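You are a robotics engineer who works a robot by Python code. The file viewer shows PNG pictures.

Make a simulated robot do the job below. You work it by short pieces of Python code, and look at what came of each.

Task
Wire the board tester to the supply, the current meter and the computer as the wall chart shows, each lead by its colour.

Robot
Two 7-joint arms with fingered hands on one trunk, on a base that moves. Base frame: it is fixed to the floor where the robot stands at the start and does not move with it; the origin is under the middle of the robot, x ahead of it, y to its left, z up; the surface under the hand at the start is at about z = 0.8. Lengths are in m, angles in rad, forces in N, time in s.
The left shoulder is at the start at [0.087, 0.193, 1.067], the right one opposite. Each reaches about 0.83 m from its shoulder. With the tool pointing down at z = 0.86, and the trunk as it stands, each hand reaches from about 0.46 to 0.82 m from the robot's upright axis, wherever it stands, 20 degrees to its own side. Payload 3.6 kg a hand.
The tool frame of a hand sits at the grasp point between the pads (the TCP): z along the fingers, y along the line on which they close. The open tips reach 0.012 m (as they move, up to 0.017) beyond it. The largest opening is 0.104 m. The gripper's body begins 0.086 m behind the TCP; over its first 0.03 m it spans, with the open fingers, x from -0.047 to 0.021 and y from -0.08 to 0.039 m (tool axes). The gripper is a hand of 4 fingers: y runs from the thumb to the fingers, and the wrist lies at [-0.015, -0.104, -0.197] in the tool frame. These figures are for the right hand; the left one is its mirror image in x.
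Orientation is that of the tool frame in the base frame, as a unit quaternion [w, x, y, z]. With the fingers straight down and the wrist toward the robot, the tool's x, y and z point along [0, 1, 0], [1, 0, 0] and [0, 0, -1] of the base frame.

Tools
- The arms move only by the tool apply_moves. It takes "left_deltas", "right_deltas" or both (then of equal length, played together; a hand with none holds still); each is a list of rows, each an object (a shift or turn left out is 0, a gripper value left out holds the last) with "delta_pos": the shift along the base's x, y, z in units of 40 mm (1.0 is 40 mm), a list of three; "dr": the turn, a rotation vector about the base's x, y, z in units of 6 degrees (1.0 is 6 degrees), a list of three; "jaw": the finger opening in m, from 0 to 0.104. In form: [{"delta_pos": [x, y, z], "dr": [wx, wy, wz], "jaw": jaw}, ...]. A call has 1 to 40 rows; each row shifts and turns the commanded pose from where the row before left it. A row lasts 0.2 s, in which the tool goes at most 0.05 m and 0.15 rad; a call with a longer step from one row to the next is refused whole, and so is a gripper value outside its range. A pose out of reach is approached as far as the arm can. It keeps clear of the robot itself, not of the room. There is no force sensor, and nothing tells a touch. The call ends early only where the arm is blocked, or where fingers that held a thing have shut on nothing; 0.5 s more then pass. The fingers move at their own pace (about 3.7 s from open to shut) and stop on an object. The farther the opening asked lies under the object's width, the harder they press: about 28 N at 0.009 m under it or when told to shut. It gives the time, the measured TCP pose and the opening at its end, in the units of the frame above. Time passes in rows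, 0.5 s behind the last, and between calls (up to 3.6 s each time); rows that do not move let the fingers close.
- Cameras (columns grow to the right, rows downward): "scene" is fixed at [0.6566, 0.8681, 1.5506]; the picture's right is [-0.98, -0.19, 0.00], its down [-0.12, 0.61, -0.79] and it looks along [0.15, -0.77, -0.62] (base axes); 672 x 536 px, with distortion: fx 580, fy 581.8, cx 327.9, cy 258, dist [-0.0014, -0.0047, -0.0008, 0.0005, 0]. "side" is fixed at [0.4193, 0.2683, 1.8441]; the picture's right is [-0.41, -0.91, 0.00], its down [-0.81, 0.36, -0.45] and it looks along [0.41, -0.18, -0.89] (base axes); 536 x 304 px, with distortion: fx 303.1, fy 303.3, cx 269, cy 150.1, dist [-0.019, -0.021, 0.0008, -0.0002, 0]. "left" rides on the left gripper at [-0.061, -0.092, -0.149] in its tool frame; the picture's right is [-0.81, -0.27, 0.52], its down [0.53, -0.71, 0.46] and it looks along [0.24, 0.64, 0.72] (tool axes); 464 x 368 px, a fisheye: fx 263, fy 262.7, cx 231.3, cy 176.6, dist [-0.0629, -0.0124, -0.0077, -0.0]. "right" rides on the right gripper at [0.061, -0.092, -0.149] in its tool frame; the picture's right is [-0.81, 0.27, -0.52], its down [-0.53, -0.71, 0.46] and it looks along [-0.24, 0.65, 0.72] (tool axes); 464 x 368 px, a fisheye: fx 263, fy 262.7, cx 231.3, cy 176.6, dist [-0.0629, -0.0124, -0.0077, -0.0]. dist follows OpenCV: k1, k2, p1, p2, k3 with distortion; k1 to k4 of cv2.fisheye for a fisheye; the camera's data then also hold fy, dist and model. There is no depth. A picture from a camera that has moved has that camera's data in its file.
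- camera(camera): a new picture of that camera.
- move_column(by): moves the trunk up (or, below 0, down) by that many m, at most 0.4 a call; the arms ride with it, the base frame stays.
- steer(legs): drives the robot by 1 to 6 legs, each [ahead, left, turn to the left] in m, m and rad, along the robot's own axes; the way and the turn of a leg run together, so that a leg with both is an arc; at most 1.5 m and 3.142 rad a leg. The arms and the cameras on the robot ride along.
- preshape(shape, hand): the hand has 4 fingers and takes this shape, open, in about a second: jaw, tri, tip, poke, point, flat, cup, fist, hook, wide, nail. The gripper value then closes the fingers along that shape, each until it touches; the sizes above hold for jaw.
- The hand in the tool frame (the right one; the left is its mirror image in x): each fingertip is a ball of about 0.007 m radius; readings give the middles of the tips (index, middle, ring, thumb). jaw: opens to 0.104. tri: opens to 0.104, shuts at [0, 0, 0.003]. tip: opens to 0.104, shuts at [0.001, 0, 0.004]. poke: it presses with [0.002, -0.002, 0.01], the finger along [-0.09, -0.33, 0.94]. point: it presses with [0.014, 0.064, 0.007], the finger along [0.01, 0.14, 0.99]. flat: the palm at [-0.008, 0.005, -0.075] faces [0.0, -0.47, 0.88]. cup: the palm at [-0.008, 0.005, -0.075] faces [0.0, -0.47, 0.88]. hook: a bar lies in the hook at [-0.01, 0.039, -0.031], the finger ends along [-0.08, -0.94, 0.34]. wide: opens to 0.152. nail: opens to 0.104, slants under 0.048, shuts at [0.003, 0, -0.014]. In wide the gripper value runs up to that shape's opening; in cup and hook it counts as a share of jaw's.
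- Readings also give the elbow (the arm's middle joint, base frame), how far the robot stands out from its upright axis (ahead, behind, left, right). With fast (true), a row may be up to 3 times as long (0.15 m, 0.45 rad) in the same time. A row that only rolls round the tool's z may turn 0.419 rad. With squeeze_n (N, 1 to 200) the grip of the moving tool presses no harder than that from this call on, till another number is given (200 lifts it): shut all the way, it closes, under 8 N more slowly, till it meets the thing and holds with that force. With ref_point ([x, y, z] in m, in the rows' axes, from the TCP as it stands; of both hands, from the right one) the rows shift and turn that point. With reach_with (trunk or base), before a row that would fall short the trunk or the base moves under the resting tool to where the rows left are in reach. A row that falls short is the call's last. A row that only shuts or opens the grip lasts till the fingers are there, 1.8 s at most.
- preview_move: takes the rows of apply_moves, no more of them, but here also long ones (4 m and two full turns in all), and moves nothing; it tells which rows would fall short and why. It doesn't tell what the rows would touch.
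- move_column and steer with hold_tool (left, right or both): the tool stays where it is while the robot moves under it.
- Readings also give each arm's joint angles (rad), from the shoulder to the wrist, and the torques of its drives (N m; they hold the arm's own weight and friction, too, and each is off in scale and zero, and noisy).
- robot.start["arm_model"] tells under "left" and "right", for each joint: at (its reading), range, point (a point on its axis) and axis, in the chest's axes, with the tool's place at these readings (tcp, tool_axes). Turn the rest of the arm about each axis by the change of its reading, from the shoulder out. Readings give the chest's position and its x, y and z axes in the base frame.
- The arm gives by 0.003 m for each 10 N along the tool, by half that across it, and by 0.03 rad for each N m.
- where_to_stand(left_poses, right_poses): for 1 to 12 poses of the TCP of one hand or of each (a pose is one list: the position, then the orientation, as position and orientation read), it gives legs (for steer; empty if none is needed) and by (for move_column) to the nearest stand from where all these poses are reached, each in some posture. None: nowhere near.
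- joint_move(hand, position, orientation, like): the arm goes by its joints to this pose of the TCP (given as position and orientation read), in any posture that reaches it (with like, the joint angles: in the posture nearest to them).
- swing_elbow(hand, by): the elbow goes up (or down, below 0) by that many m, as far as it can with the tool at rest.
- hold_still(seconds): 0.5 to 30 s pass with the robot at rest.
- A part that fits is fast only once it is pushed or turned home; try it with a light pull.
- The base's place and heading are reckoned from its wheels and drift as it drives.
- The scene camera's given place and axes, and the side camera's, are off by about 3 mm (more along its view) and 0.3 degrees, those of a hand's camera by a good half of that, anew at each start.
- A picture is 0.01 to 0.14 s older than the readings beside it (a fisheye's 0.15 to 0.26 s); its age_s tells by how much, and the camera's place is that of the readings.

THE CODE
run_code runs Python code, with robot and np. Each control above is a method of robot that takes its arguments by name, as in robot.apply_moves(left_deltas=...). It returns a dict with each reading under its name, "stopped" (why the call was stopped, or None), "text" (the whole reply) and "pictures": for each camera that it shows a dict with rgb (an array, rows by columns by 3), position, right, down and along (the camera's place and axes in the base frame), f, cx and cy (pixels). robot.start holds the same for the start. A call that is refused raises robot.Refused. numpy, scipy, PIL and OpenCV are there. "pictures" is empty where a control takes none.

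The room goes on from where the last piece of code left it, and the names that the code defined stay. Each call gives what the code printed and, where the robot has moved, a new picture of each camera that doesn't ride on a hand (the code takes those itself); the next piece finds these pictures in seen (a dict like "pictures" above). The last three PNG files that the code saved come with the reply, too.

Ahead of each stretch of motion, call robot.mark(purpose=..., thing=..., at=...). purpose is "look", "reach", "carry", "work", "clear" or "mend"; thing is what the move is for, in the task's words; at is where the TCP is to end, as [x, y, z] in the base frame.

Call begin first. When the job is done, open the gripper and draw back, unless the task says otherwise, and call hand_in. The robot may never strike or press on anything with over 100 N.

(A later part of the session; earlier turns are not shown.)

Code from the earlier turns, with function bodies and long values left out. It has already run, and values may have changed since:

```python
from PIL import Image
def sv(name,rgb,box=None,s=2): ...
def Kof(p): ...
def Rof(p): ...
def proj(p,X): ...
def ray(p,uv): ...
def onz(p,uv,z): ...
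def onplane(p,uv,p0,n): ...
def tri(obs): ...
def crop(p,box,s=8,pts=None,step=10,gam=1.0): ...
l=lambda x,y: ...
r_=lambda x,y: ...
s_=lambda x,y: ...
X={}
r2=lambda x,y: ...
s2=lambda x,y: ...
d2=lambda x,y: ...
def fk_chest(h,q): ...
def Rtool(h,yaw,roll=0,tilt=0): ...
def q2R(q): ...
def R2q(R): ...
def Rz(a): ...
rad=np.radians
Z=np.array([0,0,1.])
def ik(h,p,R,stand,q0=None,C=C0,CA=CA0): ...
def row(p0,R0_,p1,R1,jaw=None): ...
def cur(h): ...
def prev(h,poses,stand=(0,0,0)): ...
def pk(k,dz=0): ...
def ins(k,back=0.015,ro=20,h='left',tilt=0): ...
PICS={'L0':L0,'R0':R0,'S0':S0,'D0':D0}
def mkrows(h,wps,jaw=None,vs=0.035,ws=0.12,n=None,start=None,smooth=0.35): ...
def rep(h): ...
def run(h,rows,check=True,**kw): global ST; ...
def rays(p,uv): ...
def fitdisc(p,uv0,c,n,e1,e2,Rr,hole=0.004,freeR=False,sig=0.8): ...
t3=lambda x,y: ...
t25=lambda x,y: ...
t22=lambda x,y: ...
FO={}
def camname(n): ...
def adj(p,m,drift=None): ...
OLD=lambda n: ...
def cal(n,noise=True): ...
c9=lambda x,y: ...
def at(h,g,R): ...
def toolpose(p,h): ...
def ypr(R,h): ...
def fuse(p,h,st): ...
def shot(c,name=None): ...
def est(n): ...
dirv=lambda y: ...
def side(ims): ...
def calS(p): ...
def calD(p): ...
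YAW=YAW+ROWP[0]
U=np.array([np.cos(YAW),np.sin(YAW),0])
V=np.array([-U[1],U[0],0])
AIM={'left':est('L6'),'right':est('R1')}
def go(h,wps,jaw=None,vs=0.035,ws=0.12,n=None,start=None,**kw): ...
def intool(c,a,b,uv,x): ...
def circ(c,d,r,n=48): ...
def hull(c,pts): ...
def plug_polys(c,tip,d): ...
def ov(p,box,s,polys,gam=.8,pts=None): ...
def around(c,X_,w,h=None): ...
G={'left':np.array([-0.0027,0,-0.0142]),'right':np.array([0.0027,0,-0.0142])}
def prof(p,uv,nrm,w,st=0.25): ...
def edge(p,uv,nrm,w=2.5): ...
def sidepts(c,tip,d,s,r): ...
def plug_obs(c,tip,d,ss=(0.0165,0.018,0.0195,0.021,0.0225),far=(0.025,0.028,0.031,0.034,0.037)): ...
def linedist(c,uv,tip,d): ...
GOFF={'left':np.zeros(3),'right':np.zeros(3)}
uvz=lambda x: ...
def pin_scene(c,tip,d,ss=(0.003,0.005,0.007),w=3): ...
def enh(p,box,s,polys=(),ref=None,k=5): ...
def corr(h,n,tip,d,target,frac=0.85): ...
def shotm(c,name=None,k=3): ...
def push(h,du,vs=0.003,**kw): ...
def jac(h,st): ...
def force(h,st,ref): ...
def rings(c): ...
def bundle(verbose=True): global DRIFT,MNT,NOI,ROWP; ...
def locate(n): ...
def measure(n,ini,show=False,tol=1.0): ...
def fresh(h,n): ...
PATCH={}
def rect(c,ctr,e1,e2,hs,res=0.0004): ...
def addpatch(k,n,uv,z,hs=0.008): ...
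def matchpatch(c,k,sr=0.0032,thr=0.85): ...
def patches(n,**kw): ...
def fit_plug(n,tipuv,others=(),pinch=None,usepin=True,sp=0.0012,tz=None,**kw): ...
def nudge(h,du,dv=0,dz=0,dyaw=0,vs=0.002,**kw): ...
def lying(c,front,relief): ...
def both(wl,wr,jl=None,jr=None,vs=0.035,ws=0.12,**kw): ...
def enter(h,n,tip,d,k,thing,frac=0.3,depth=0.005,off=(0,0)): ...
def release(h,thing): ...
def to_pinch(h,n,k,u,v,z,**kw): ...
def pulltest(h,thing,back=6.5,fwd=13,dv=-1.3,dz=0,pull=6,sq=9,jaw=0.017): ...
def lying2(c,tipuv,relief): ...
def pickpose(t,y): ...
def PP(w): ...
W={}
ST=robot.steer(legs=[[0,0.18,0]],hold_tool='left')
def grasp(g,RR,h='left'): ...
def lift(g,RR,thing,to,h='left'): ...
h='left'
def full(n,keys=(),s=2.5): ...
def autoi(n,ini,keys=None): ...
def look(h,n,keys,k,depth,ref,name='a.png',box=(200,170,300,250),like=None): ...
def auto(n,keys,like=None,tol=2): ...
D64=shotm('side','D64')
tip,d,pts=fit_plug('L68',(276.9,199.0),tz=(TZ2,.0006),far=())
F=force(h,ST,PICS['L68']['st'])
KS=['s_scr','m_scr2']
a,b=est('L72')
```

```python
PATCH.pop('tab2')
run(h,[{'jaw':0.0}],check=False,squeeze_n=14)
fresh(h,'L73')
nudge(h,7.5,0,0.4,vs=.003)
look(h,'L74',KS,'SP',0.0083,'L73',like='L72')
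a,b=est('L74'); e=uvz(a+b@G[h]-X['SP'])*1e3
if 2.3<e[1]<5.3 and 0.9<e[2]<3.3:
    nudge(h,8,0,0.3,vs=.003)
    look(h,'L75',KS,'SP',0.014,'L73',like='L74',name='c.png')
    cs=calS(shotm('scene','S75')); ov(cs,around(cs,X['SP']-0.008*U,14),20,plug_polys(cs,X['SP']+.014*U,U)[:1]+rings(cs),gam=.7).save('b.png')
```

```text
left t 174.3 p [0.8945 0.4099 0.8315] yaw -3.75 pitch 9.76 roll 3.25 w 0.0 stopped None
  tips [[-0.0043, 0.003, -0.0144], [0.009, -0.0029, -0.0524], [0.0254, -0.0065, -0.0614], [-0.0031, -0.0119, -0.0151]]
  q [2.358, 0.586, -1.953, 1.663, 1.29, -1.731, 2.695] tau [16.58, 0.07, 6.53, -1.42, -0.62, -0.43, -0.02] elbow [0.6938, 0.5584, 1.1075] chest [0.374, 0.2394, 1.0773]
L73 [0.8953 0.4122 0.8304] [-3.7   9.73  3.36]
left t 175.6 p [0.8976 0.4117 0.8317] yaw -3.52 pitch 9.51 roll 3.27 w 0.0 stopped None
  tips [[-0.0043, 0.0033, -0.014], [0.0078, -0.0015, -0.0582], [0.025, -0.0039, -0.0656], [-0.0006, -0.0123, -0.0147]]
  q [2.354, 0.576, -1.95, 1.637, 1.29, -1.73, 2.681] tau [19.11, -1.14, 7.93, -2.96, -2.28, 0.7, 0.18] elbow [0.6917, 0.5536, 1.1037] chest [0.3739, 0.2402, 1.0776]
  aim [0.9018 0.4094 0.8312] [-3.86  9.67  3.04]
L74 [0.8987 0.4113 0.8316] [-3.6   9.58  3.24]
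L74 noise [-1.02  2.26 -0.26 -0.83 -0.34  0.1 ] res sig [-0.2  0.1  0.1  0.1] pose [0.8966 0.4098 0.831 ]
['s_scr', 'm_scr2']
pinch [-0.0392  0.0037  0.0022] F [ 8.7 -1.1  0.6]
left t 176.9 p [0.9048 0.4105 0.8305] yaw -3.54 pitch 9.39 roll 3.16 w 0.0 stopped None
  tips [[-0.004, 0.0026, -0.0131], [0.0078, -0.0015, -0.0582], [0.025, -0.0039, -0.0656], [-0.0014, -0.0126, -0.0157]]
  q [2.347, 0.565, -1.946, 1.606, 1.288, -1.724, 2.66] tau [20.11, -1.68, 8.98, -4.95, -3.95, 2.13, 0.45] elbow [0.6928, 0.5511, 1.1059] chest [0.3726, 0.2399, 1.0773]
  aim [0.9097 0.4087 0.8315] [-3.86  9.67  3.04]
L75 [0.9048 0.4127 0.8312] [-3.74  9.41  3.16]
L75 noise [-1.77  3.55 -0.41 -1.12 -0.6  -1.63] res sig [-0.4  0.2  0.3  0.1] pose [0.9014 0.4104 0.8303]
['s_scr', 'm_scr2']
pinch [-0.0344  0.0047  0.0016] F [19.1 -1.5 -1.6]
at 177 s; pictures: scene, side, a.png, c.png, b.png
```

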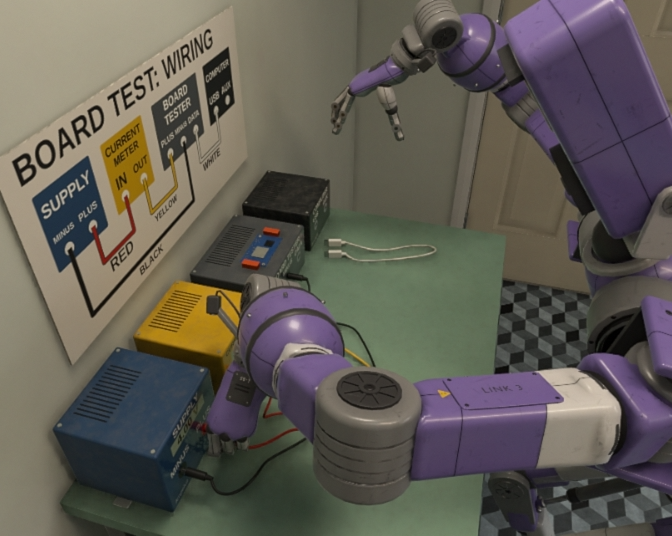

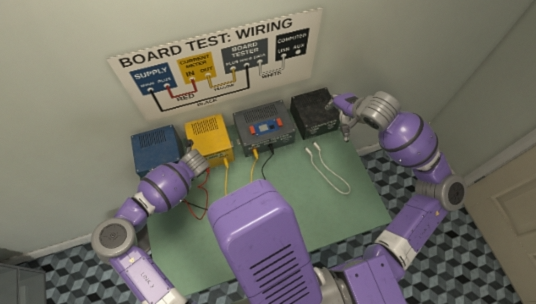

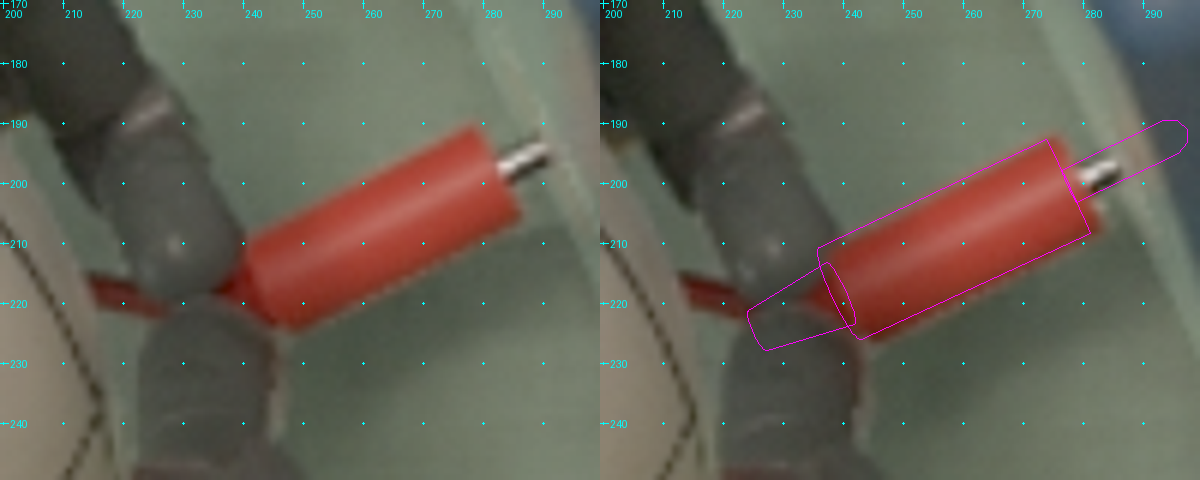

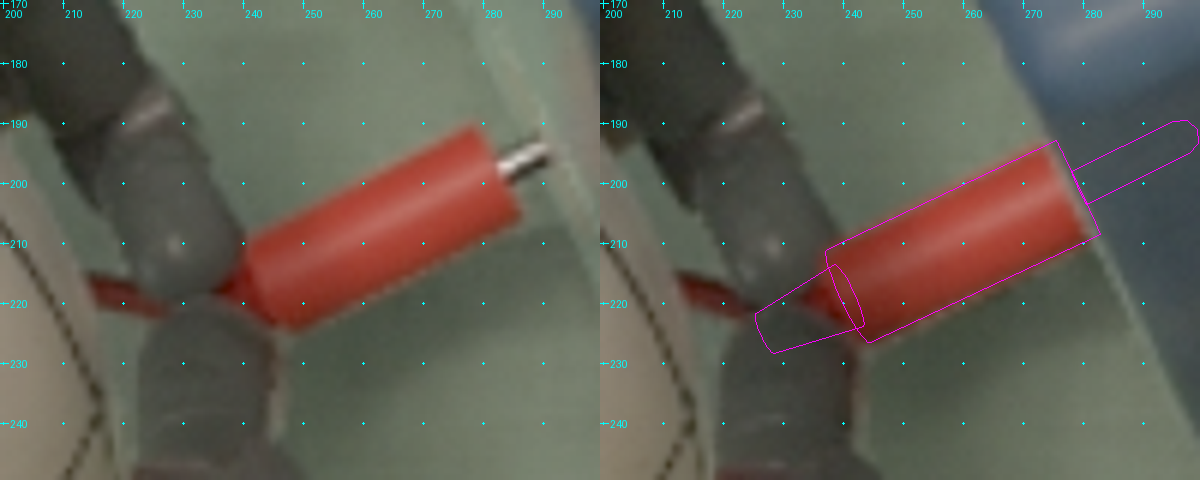

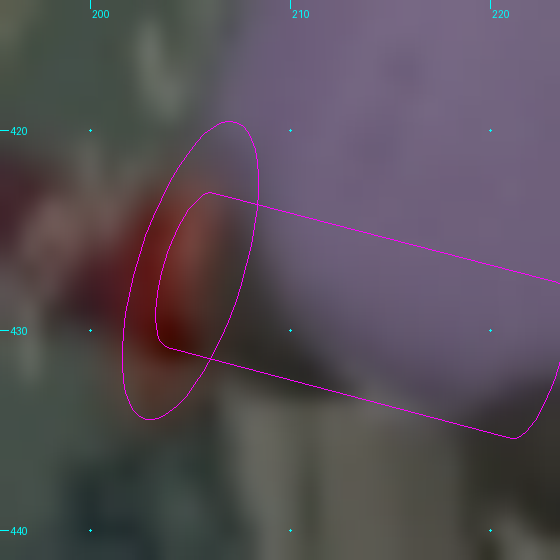

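```python
pulltest(h,'red plug in the supply PLUS',back=7.5)
look(h,'L76',KS,'SP',0.014,'L73',like='L71')
```

```text
left t 178.5 p [0.9158 0.4071 0.8307] yaw -3.63 pitch 9.52 roll 3.38 w 0.0218 stopped None
  tips [[-0.0028, 0.018, -0.0142], [0.0091, -0.0034, -0.0471], [0.0246, -0.0076, -0.055], [-0.0021, -0.0176, -0.0157]]
  q [2.339, 0.543, -1.934, 1.552, 1.281, -1.721, 2.628] tau [16.16, -0.08, 6.35, -0.8, -0.59, -0.45, -0.04] elbow [0.6964, 0.544, 1.1043] chest [0.3748, 0.2397, 1.078]
left t 180.2 p [0.9158 0.4073 0.8308] yaw -3.63 pitch 9.64 roll 3.38 w 0.0058 stopped None
  tips [[-0.004, 0.0087, -0.0139], [0.0092, -0.0044, -0.054], [0.0254, -0.0071, -0.0626], [-0.0028, -0.0133, -0.0154]]
  q [2.339, 0.545, -1.934, 1.552, 1.279, -1.719, 2.628] tau [17.49, 0.25, 6.36, -1.15, -0.79, -0.24, 0.01] elbow [0.6964, 0.544, 1.1043] chest [0.3746, 0.2397, 1.078]
left t 181.3 p [0.9119 0.4077 0.832 ] yaw -3.74 pitch 9.76 roll 3.36 w 0.0053 stopped None
  tips [[-0.004, 0.0087, -0.0139], [0.0084, -0.0033, -0.0576], [0.0263, -0.0048, -0.0642], [-0.0051, -0.0134, -0.015]]
  q [2.339, 0.553, -1.932, 1.576, 1.278, -1.726, 2.644] tau [14.31, 0.28, 5.31, 0.35, 0.48, -1.01, -0.25] elbow [0.6975, 0.5468, 1.1027] chest [0.3753, 0.2396, 1.078]
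  aim [0.9091 0.4074 0.8315] [-3.86  9.67  3.04]
pull [-5.3  0.1 -1.4]
L76 [0.9116 0.4074 0.832 ] [-3.66  9.78  3.31]
L76 noise [-0.13  0.93 -0.17 -0.49 -0.14 -1.82] res sig [-0.2  0.1  0.2 -0. ] pose [0.911  0.4066 0.8317]
['s_scr', 'm_scr2']
pinch [-0.0246  0.0018  0.003 ] F [-5.9 -0.2 -1.8]
at 181 s; pictures: scene, side, a.png
```

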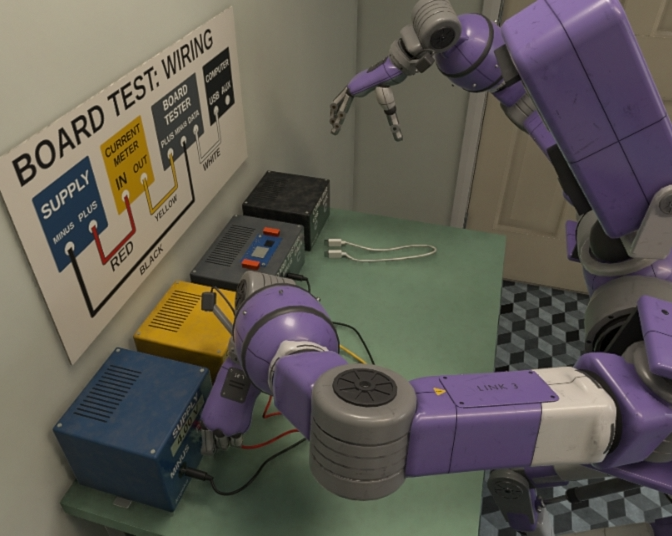

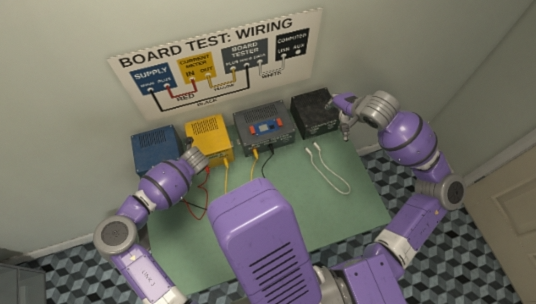

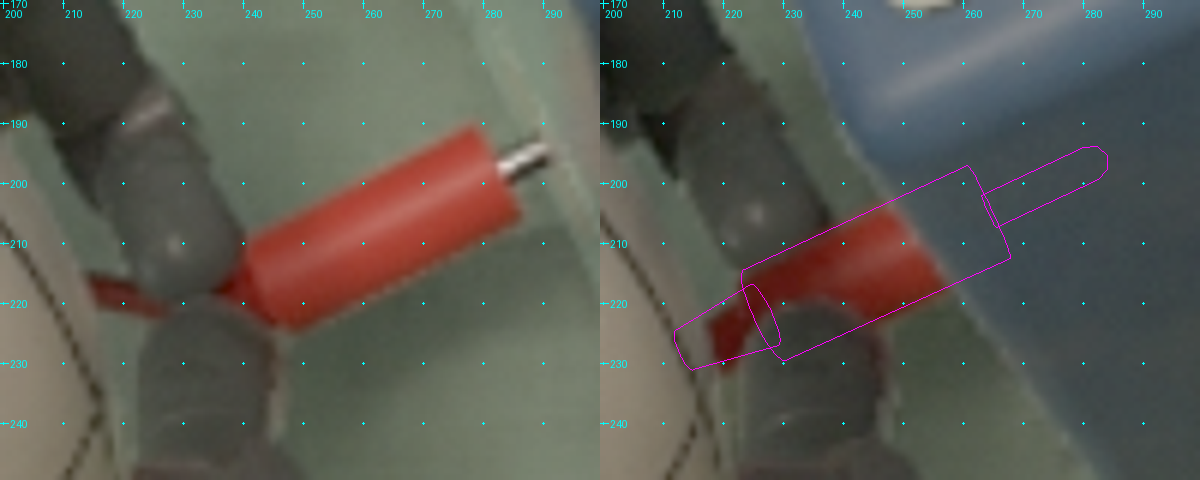

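```python
release(h,'red plug in the supply PLUS')
p,R=AIM[h]; Rb=Rtool(h,rad(-3.5),rad(3),rad(9.7))
gs=X['SM']+(-43.5*U+3.7*V+2*Z)*1e-3
robot.mark(purpose='mend',thing='black plug not yet home in the supply MINUS',at=at(h,gs,Rb)[0].tolist())
go(h,[(p-0.012*U+0.028*Z,R),at(h,gs+0.028*Z-0.004*V,Rb),at(h,gs+0.010*Z,Rb)],vs=.02)
fresh(h,'L77'); auto('L77',['s_scr','s_scr2'],like='L72'); a,b=est('L77'); print('pinch',uvz(a+b@G[h]-X['SM']))
c=cal('L77')
side([ov(c,(200,170,300,250),6,plug_polys(c,X['SM']+.0077*U,U),gam=.5),ov(c,around(c,X['SP']-0.015*U,40),6,plug_polys(c,X['SP']+.014*U,U)[:1],gam=.7)]).save('a.png')
full('L77',list(FO['L77'])+['SP','SM'],2).save('b.png')
```

```text
left t 182.8 p [0.9102 0.4075 0.8315] yaw -3.74 pitch 9.65 roll 3.37 w 0.02 stopped None
  tips [[-0.0039, 0.0166, -0.0131], [0.009, -0.0038, -0.0481], [0.0252, -0.0074, -0.0557], [-0.0036, -0.0183, -0.0148]]
  q [2.339, 0.555, -1.932, 1.583, 1.278, -1.726, 2.648] tau [16.78, -0.35, 6.28, -1.13, -0.52, -0.52, -0.06] elbow [0.694, 0.5464, 1.1022] chest [0.3748, 0.2397, 1.078]
left t 184.7 p [0.8986 0.48   0.8396] yaw -3.33 pitch 9.49 roll 2.83 w 0.0197 stopped None
  tips [[-0.0039, 0.0166, -0.0131], [0.0093, -0.004, -0.0463], [0.0252, -0.0074, -0.0557], [-0.0036, -0.0183, -0.0148]]
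  q [2.4, 0.749, -1.986, 1.698, 1.237, -1.7, 2.58] tau [15.26, -1.32, 6.48, -1.08, -0.52, -0.54, 0.0] elbow [0.6669, 0.6015, 1.1079] chest [0.3748, 0.2397, 1.0779]
  aim [0.8989 0.4805 0.8408] [-2.99  9.69  3.04]
L77 [0.8983 0.4796 0.8396] [-3.34  9.63  2.69]
L77 noise [-1.42  1.74 -1.35 -0.98 -0.79 -2.03] res sig [ 0.2  0.1 -0.5  0.1  0.2  0. ] pose [0.8962 0.4779 0.8403]
['s_scr', 's_scr2', 'sv1']
pinch [-0.046   0.0008  0.0114]
at 185 s; pictures: scene, side, a.png, b.png
```

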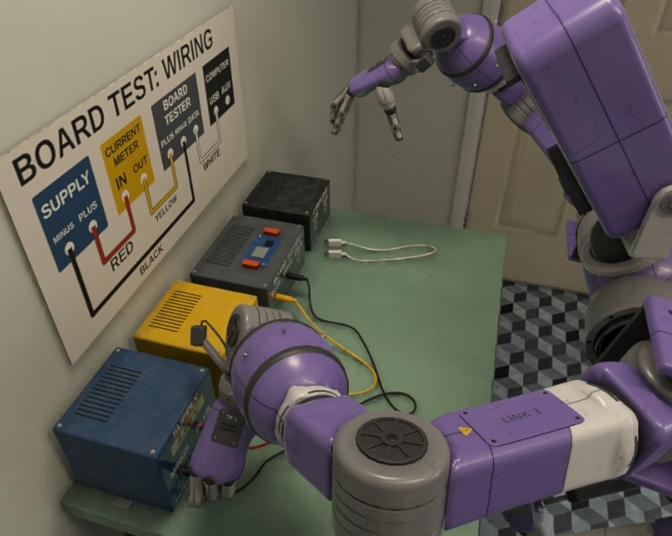

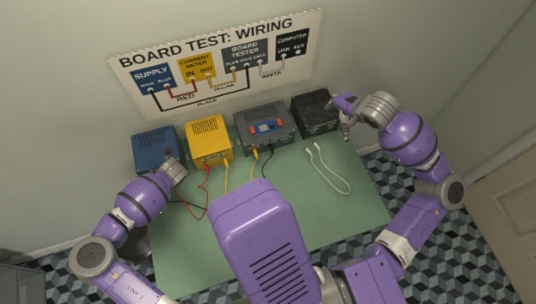

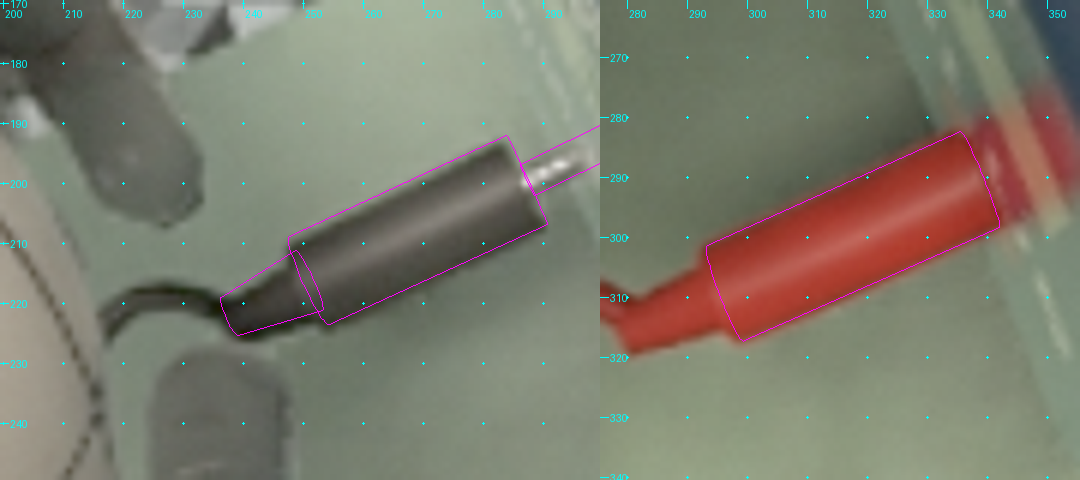

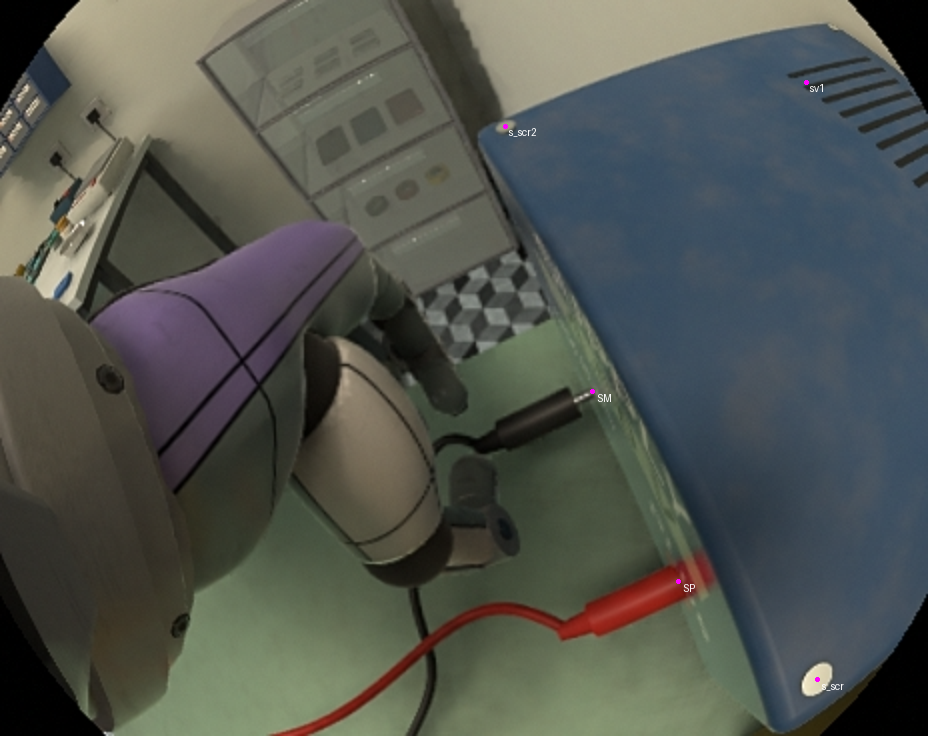

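```python
KS=['s_scr','s_scr2']
to_pinch(h,'L77','SM',-42.8,3.5,2.0,vs=.006,jaw=.014)
fresh(h,'L78'); auto('L78',KS,like='L77'); a,b=est('L78'); e=uvz(a+b@G[h]-X['SM'])*1e3; print('pinch',e)
ov(cal('L78'),(200,170,300,250),6,plug_polys(cal('L78'),X['SM']+.0077*U,U),gam=.5).save('b.png')
if 2.5<e[1]<5 and 1.2<e[2]<3.2 and e[0]<-41.3:
    robot.mark(purpose='work',thing='press black plug home in the supply MINUS',at=(AIM[h][0]+0.008*U).tolist())
    run(h,[{'jaw':0.0}],check=False,squeeze_n=14)
    fresh(h,'L79')
    nudge(h,7.5+(-42-e[0]),0,0.2,vs=.003)
    look(h,'L80',KS,'SM',0.0083,'L79',like='L78')
```

```text
left t 185.8 p [0.9009 0.483  0.831 ] yaw -3.33 pitch 9.49 roll 2.83 w 0.0143 stopped None
  tips [[-0.0026, 0.0145, -0.0141], [0.009, -0.0048, -0.0479], [0.0252, -0.0074, -0.0557], [-0.0024, -0.015, -0.0158]]
  q [2.382, 0.75, -1.99, 1.682, 1.223, -1.682, 2.573] tau [15.6, -0.23, 6.21, -0.87, -0.53, -0.54, -0.04] elbow [0.6659, 0.607, 1.1052] chest [0.3748, 0.2397, 1.0779]
  aim [0.9023 0.483  0.8314] [-2.99  9.69  3.04]
L78 [0.9019 0.4837 0.8306] [-3.44  9.63  2.82]
L78 noise [-1.34  2.02 -1.34 -1.18 -0.86 -2.78] res sig [ 0.3  0.1 -0.5  0.2  0.2  0.1] pose [0.8997 0.4818 0.8311]
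['s_scr', 's_scr2', 'sv1']
pinch [-42.8596   4.932    2.2535]
left t 187.5 p [0.9005 0.483  0.8312] yaw -3.33 pitch 9.49 roll 2.83 w 0.0 stopped None
  tips [[-0.0054, 0.004, -0.0126], [0.0086, -0.0041, -0.0522], [0.0248, -0.0067, -0.0601], [-0.0029, -0.0113, -0.0161]]
  q [2.382, 0.75, -1.99, 1.684, 1.222, -1.682, 2.573] tau [15.75, -0.4, 6.49, -1.29, -0.77, -0.33, -0.05] elbow [0.6659, 0.607, 1.1052] chest [0.3747, 0.2397, 1.0779]
L79 [0.9016 0.4836 0.8309] [-3.46  9.67  2.81]
left t 188.8 p [0.905  0.4837 0.8293] yaw -3.22 pitch 9.49 roll 2.72 w 0.0 stopped None
  tips [[-0.0037, 0.0033, -0.0131], [0.0085, -0.0029, -0.0594], [0.025, -0.0038, -0.066], [0.0001, -0.0113, -0.0147]]
  q [2.375, 0.742, -1.986, 1.658, 1.223, -1.679, 2.557] tau [18.39, -2.32, 8.97, -3.5, -2.94, 1.55, 0.31] elbow [0.6664, 0.5997, 1.1066] chest [0.3733, 0.2403, 1.077]
  aim [0.9106 0.4822 0.8316] [-2.99  9.69  3.04]
L80 [0.9053 0.4839 0.8302] [-3.35  9.38  2.71]
L80 noise [-2.96  1.59 -0.9  -0.52 -0.54 -3.38] res sig [ 0.   0.1 -0.4  0.3  0.3 -0.2] pose [0.902  0.4832 0.8312]
['s_scr', 's_scr2', 'sv1']
pinch [-0.0406  0.0065  0.0023] F [13.1 -0.7 -0.2]
at 189 s; pictures: scene, side, b.png, a.png
```

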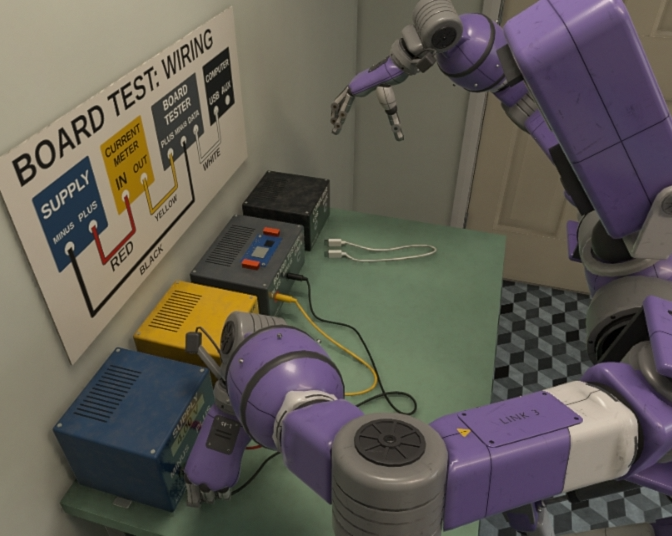

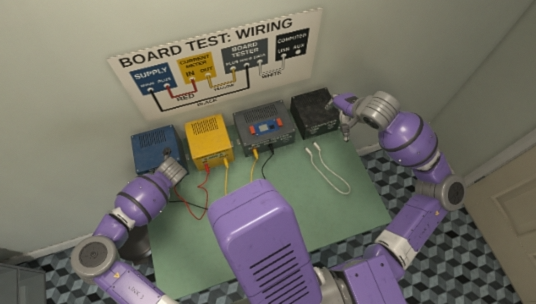

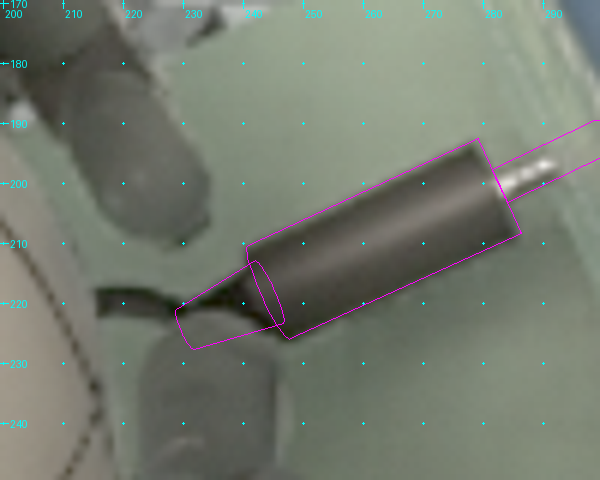

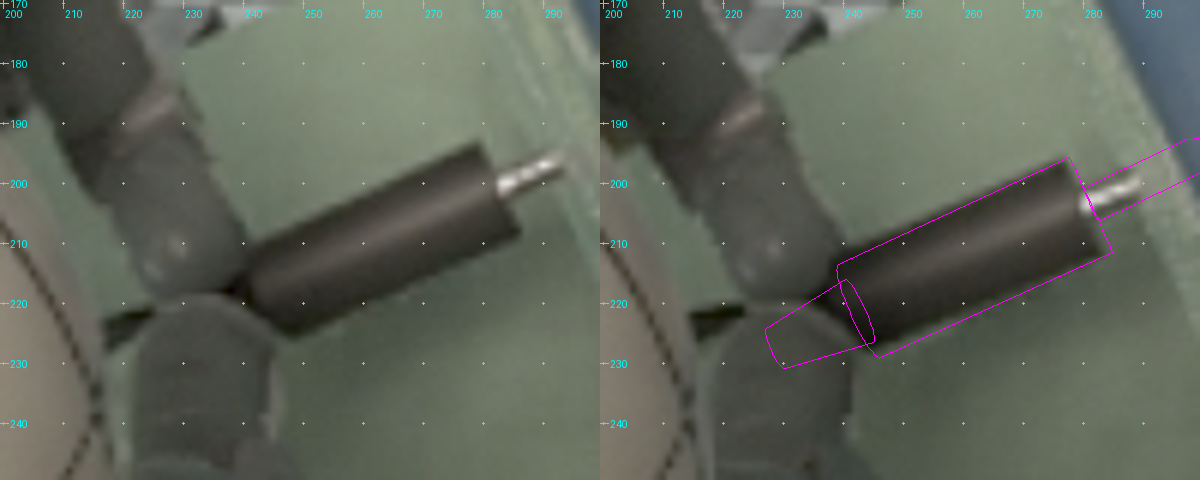

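```python
p,R=AIM[h]
go(h,[(p+(1*U-2.8*V)*1e-3,R),(p+(7.5*U-3*V)*1e-3,R)],vs=.0025)
look(h,'L81',KS,'SM',0.014,'L79',like='L80')
```

```text
left t 190.0 p [0.9103 0.4809 0.8315] yaw -3.23 pitch 9.37 roll 2.73 w 0.0 stopped None
  tips [[-0.0037, 0.0033, -0.0131], [0.0085, -0.0029, -0.0594], [0.025, -0.0038, -0.066], [0.0006, -0.0107, -0.0156]]
  q [2.368, 0.721, -1.979, 1.621, 1.225, -1.677, 2.543] tau [18.83, -3.03, 9.25, -3.72, -3.15, 1.92, 0.34] elbow [0.6678, 0.597, 1.1061] chest [0.3729, 0.2403, 1.0771]
  aim [0.9178 0.4785 0.8316] [-2.99  9.69  3.04]
L81 [0.9114 0.4826 0.8325] [-3.19  9.49  2.67]
L81 noise [-0.6   3.26 -0.45 -1.32 -1.54 -3.66] res sig [ 0.2 -0.3 -1.1  0.3  0.7  0.2] pose [0.909  0.4801 0.8314]
['s_scr', 's_scr2', 'sv1']
pinch [-0.0333  0.0041  0.0026] F [15.  -1.2 -0.3]
at 190 s; pictures: scene, side, a.png
```

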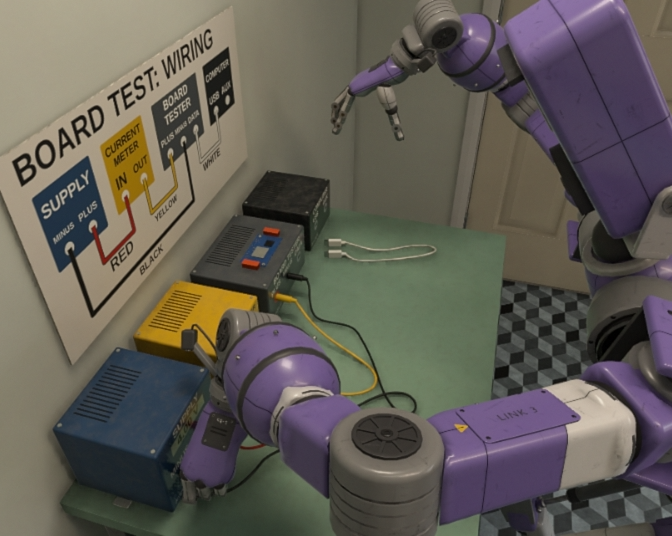

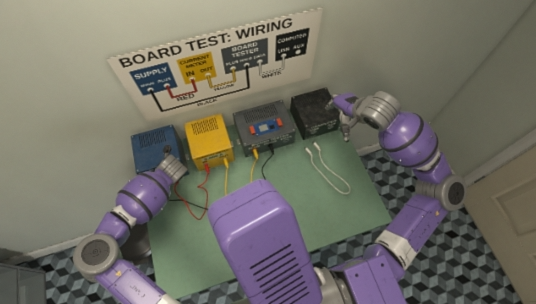

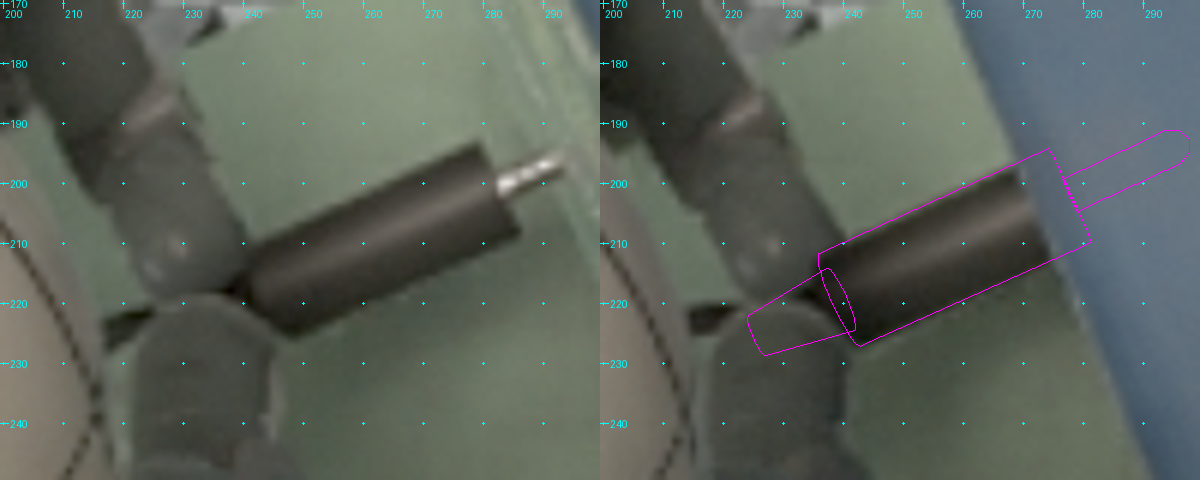

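```python
pulltest(h,'black plug in the supply MINUS',back=8,fwd=13,dv=0.0)
look(h,'L82',KS,'SM',0.014,'L79',like='L81')
```

```text
left t 191.4 p [0.9225 0.4786 0.8314] yaw -3.10 pitch 9.60 roll 2.85 w 0.0207 stopped None
  tips [[-0.0024, 0.0187, -0.0144], [0.0086, -0.0037, -0.047], [0.0253, -0.0066, -0.0559], [-0.0031, -0.0179, -0.0148]]
  q [2.358, 0.702, -1.967, 1.576, 1.222, -1.67, 2.524] tau [15.62, -0.8, 6.48, -1.04, -0.61, -0.42, -0.06] elbow [0.6764, 0.5915, 1.1015] chest [0.3749, 0.2402, 1.0775]
left t 193.1 p [0.9224 0.4781 0.8316] yaw -3.09 pitch 9.83 roll 2.84 w 0.0056 stopped None
  tips [[-0.0047, 0.0082, -0.0146], [0.008, -0.004, -0.0515], [0.0251, -0.0074, -0.0601], [-0.0029, -0.0124, -0.0153]]
  q [2.358, 0.702, -1.967, 1.578, 1.22, -1.67, 2.525] tau [16.44, -0.52, 5.93, -1.47, -0.55, -0.63, -0.07] elbow [0.6764, 0.5915, 1.1015] chest [0.3748, 0.2402, 1.0775]
left t 194.0 p [0.9195 0.4781 0.8314] yaw -3.21 pitch 9.72 roll 2.83 w 0.005 stopped None
  tips [[-0.0047, 0.0082, -0.0146], [0.0082, -0.0037, -0.058], [0.0252, -0.0048, -0.0662], [-0.0038, -0.0138, -0.0147]]
  q [2.36, 0.709, -1.965, 1.597, 1.218, -1.676, 2.534] tau [14.76, 0.15, 5.33, 0.31, 0.73, -1.47, -0.27] elbow [0.6719, 0.5925, 1.1038] chest [0.3753, 0.2392, 1.0776]
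  aim [0.9168 0.4786 0.8316] [-2.99  9.69  3.04]
pull [-7.9 -0.3  0.9]
L82 [0.9202 0.4785 0.8321] [-3.26  9.84  2.82]
L82 noise [-1.09  1.69 -1.03 -0.91  1.04 -0.01] res sig [-0.1  0.5  0.5  0.2 -0.3 -0.3] pose [0.9186 0.4768 0.8323]
['s_scr', 's_scr2', 'sv1']
pinch [-0.0236  0.0018  0.0035] F [-8.8 -0.7  1.1]
at 194 s; pictures: scene, side, a.png
```

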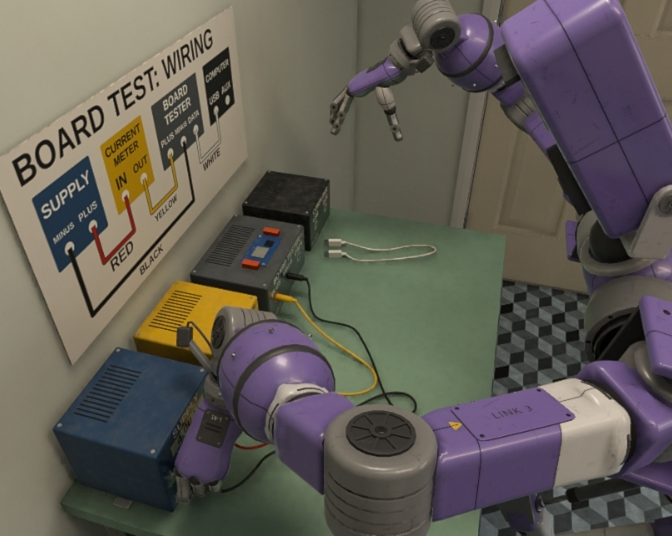

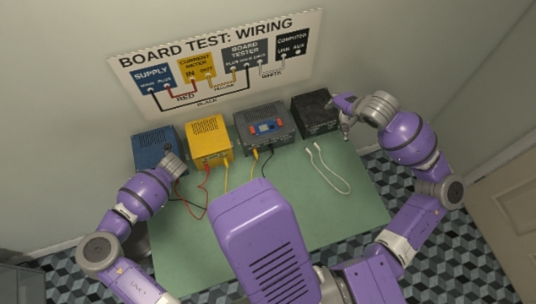

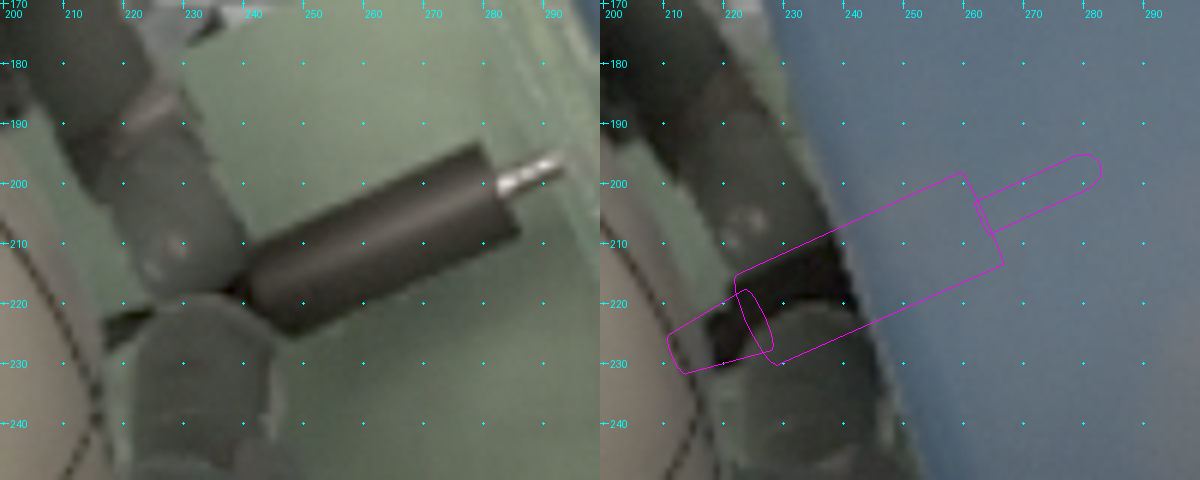

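```python
print(W, G, GOFF, MNT)
fresh('right','R20'); 
Image.fromarray(np.clip(PICS['R20']['rgb'],0,255).astype(np.uint8)).resize((1160,920),Image.BICUBIC).save('a.png')
GT=np.array([0.001,0,0.004])
def atT(g,R): return (np.array(g)-R@GT,R)
w1=np.array([0.8523,-0.0754,0.807])-0.019*dirv(12.5); w2=np.array([0.8611,-0.1152,0.807])-0.019*dirv(11)
for tl in (15,25,32):
  for r0 in (0,-8):
    Rp=Rtool('right',rad(12.5),rad(r0),rad(tl)); Rm=Rtool('right',rad(3),rad(45),rad(tl)); Ri=Rtool('right',YAW,rad(86),rad(tl))
    t=prev('right',[atT(w1+0.06*Z,Rp),atT(w1,Rp),atT(w1+0.03*Z,Rp),atT(w1+0.05*Z+0.03*V,Rm),atT(X['DATA']-0.055*U,Ri),atT(X['DATA']-0.012*U,Ri),atT(w1+0.06*Z,Rm),atT(w2+0.04*Z,Rp),atT(w2,Rp),atT(w2+0.05*Z,Rm),atT(X['USB']-0.055*U,Ri),atT(X['USB']-0.012*U,Ri)])
    print(tl,r0,t[:400])
cd=calD(D64); print([onz(cd,np.array(u,float),0.0) for u in [(378,147),(440,232),(500,297)]])
print(ST['right_joint angles'] if 'right_joint angles' in ST else list(ST))
```

```text
{'W1': (array([ 0.8523, -0.0754,  0.811 ]), np.float64(13.467972855224179)), 'W2': (array([ 0.8611, -0.1152,  0.811 ]), np.float64(11.447311369049018))} {'left': array([-0.0027,  0.    , -0.0142]), 'right': array([ 0.0027,  0.    , -0.0142])} {'left': array([0.    , 0.    , 0.0016]), 'right': array([0., 0., 0.])} {'left': array([-0.0007,  0.0009,  0.0017,  0.0014,  0.0009,  0.0001]), 'right': array([ 0.0003, -0.0008, -0.0018,  0.0015,  0.0012, -0.0002]), 'scene': array([ 0.0004, -0.0009,  0.002 ,  0.0006, -0.0024,  0.0018]), 'side': array([-0.0003,  0.0001,  0.0004, -0.0019,  0.0006, -0.0008])}
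R20 [ 0.7854 -0.1169  1.0707] [85.35  0.02  0.01]
15 0 every row is in reach
right fingertips at the last pose, as now bent (base frame): [[0.879, -0.131, 0.786], [0.863, -0.124, 0.784], [0.846, -0.122, 0.784], [0.874, -0.121, 0.902]]
15 -8 every row is in reach
right fingertips at the last pose, as now bent (base frame): [[0.879, -0.131, 0.786], [0.863, -0.124, 0.785], [0.846, -0.122, 0.785], [0.874, -0.122, 0.903]]
25 0 every row is in reach
right fingertips at the last pose, as now bent (base frame): [[0.878, -0.132, 0.786], [0.864, -0.122, 0.784], [0.847, -0.117, 0.784], [0.873, -0.121, 0.902]]
25 -8 every row is in reach
right fingertips at the last pose, as now bent (base frame): [[0.878, -0.131, 0.786], [0.864, -0.122, 0.784], [0.847, -0.117, 0.784], [0.873, -0.121, 0.902]]
32 0 every row is in reach
right fingertips at the last pose, as now bent (base frame): [[0.878, -0.132, 0.786], [0.865, -0.121, 0.784], [0.849, -0.114, 0.784], [0.873, -0.121, 0.903]]
32 -8 every row is in reach
right fingertips at the last pose, as now bent (base frame): [[0.878, -0.132, 0.786], [0.865, -0.121, 0.784], [0.849, -0.114, 0.784], [0.873, -0.121, 0.902]]
[array([ 0.9896, -0.8068,  0.    ]), array([ 0.3444, -0.8346,  0.    ]), array([-0.0998, -0.9262,  0.    ])]
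[2.271, 1.206, -0.997, 1.88, -1.733, 1.679, -2.532]
at 194 s; pictures: scene, side, a.png
```

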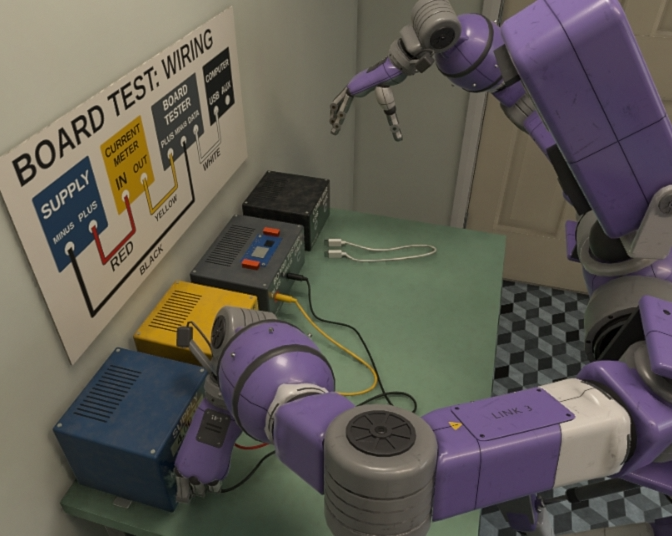

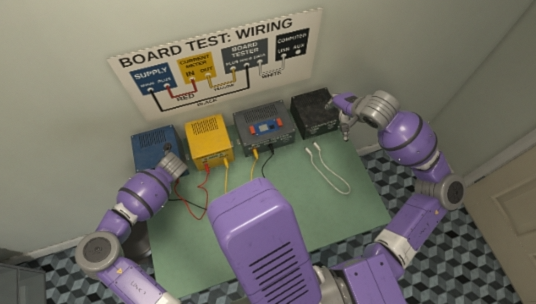

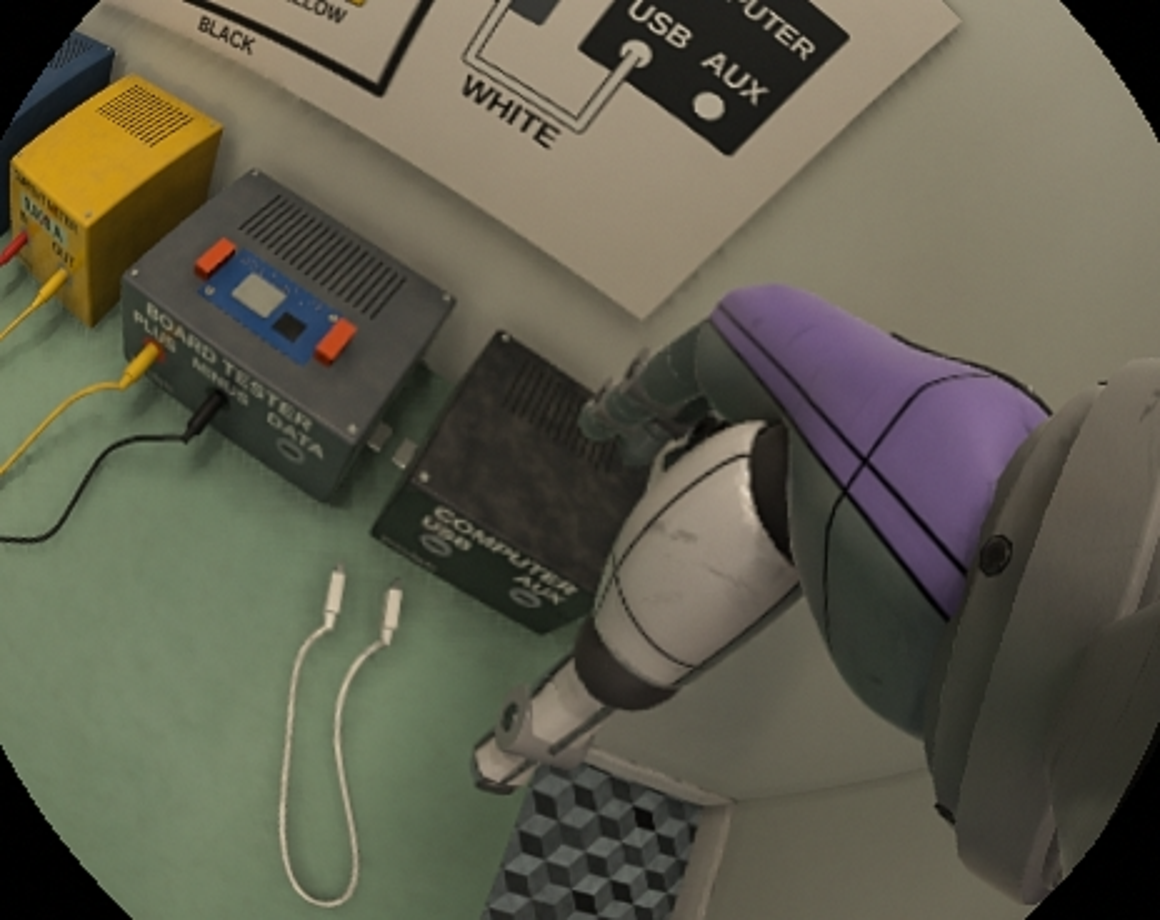

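```python
for n,p in PICS.items():
    st=p.get('st')
    if st and n[0] in 'SD':
        try:
            ft=np.array(st['left_fingertips'])
            print(n,np.round(st['left_position'],3),ypr(q2R(st['left_orientation']),'left'),st['left_grip_width'],ft[0],ft[1])
        except Exception as e: print(n,e)
```

```text
S6 [0.849 0.23  0.846] [-5.23 27.95  0.35] 0.0001 [-0.0028  0.0017  0.0043] [ 0.0076 -0.0029 -0.0537]
S7 [0.835 0.288 0.851] [-87.97   5.11   0.01] 0.021 [-0.0028  0.0175 -0.0146] [ 0.0076 -0.0038 -0.0463]
S11 [0.826 0.117 0.83 ] [-4.82  5.16  7.94] 0.0062 [-0.0033  0.0089 -0.0137] [ 0.0076 -0.0034 -0.0584]
S12 [0.866 0.114 0.83 ] [-7.17  7.98  7.91] 0.0062 [-0.0033  0.0089 -0.0137] [ 0.0076 -0.0034 -0.0584]
S14 [0.887 0.113 0.83 ] [-5.38  8.56  8.24] 0.0068 [-0.0038  0.0099 -0.0146] [ 0.0076 -0.0034 -0.0584]
S16 [0.891 0.113 0.832] [-5.25  8.89  8.12] 0.0063 [-0.0038  0.0099 -0.0146] [ 0.0076 -0.0034 -0.0584]
D16 [0.891 0.113 0.832] [-5.25  8.89  8.12] 0.0063 [-0.0038  0.0099 -0.0146] [ 0.0076 -0.0034 -0.0584]
S17 [0.884 0.281 0.811] [-17.27   6.65   0.27] 0.0228 [-0.0031  0.0186 -0.0141] [ 0.0086 -0.0043 -0.048 ]
D17 [0.884 0.281 0.811] [-17.27   6.65   0.27] 0.0228 [-0.0031  0.0186 -0.0141] [ 0.0086 -0.0043 -0.048 ]
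S20 [0.874 0.231 0.827] [-5.99  9.38  5.61] 0.0061 [-0.0039  0.0083 -0.0141] [ 0.0096 -0.0017 -0.0591]
S22 [0.88  0.226 0.829] [-6.4  12.99  5.75] 0.0061 [-0.0039  0.0083 -0.0141] [ 0.0096 -0.0017 -0.0591]
S26 [0.906 0.226 0.831] [-5.15 12.69  5.67] 0.0056 [-0.0034  0.009  -0.0144] [ 0.0096 -0.0017 -0.0591]
S27 [0.879 0.228 0.831] [-5.24 12.92  5.76] 0.0188 [-0.0027  0.0173 -0.014 ] [ 0.009  -0.0036 -0.048 ]
S30 [0.897 0.228 0.831] [-5.23 13.04  5.75] 0.0061 [-0.0039  0.0092 -0.0149] [ 0.0083 -0.0026 -0.0577]
S33 [0.814 0.219 0.851] [-6.11  9.94  5.23] 0.0055 [-0.0046  0.0091 -0.0131] [ 0.0078 -0.0025 -0.0586]
D33 [0.814 0.219 0.851] [-6.11  9.94  5.23] 0.0055 [-0.0046  0.0091 -0.0131] [ 0.0078 -0.0025 -0.0586]
S34 [0.88  0.479 0.83 ] [-3.88  8.9   4.88] 0.0059 [-0.0039  0.009  -0.0141] [ 0.0078 -0.0025 -0.0586]
S35 [0.9   0.48  0.828] [-8.02  8.76  5.03] 0.0059 [-0.0039  0.009  -0.0141] [ 0.0078 -0.0025 -0.0586]
S36 [0.911 0.477 0.831] [-8.48  8.78  5.11] 0.0061 [-0.0031  0.0082 -0.0136] [ 0.0078 -0.0025 -0.0586]
S37 [0.924 0.476 0.832] [-8.14  8.76  5.03] 0.0053 [-0.0036  0.009  -0.0129] [ 0.0078 -0.0025 -0.0586]
S38 [0.924 0.476 0.83 ] [-8.    9.11  5.13] 0.0059 [-0.0036  0.009  -0.0129] [ 0.0078 -0.0025 -0.0586]
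S39 [0.921 0.475 0.832] [-8.71  9.12  4.84] 0.0052 [-0.0047  0.0089 -0.0133] [ 0.0078 -0.0025 -0.0586]
S40 [ 0.738 -0.046  0.813] [-76.24   6.93   0.1 ] 0.0199 [-0.0032  0.0171 -0.0137] [ 0.0082 -0.0035 -0.0469]
S41 [0.832 0.054 0.83 ] [-5.88  9.22  2.75] 0.0065 [-0.0041  0.0096 -0.0142] [ 0.0087 -0.0036 -0.0581]
S51 [0.879 0.054 0.831] [-3.78  9.62  2.9 ] 0.0045 [-0.0043  0.0077 -0.013 ] [ 0.0076 -0.0029 -0.0582]
D51 [0.879 0.054 0.831] [-3.78  9.62  2.9 ] 0.0045 [-0.0043  0.0077 -0.013 ] [ 0.0076 -0.0029 -0.0582]
S52 [0.75  0.072 0.86 ] [-84.74   6.98  -0.17] 0.02 [-0.0032  0.018  -0.0132] [ 0.0083 -0.0043 -0.0472]
S54 [0.859 0.299 0.83 ] [-4.56  9.09  3.43] 0.0062 [-0.0033  0.0095 -0.0142] [ 0.008  -0.0028 -0.058 ]
S55 [0.886 0.302 0.829] [-3.02 10.09  3.65] 0.0062 [-0.0033  0.0095 -0.0142] [ 0.008  -0.0028 -0.058 ]
S56 [0.886 0.302 0.829] [-3.02 10.09  3.65] 0.0062 [-0.0033  0.0095 -0.0142] [ 0.008  -0.0028 -0.058 ]
S57 [0.898 0.298 0.83 ] [-2.56 10.53  3.45] 0.0062 [-0.0033  0.0095 -0.0142] [ 0.008  -0.0028 -0.058 ]
S63 [0.894 0.301 0.831] [-2.57 10.41  3.33] 0.0 [-0.0043  0.0042 -0.013 ] [ 0.0084 -0.0026 -0.0578]
S64 [0.903 0.299 0.832] [-2.57 10.64  3.33] 0.0039 [-0.0046  0.0069 -0.0131] [ 0.008  -0.0039 -0.0581]
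D64 [0.903 0.299 0.832] [-2.57 10.64  3.33] 0.0039 [-0.0046  0.0069 -0.0131] [ 0.008  -0.0039 -0.0581]
S65 [0.647 0.15  0.847] [-91.14   7.05   0.01] 0.0204 [-0.0016  0.0179 -0.0141] [ 0.0083 -0.002  -0.0479]
S67 [0.87  0.41  0.828] [-4.95  9.43  2.82] 0.0064 [-0.0053  0.0094 -0.0138] [ 0.0081 -0.002  -0.0593]
S68 [0.898 0.408 0.828] [-3.75  9.98  3.24] 0.0055 [-0.0036  0.0087 -0.013 ] [ 0.0081 -0.002  -0.0593]
S75 [0.905 0.41  0.83 ] [-3.54  9.39  3.16] 0.0 [-0.004   0.0026 -0.0131] [ 0.0078 -0.0015 -0.0582]
at 194 s; pictures: none, as the robot has not moved
```

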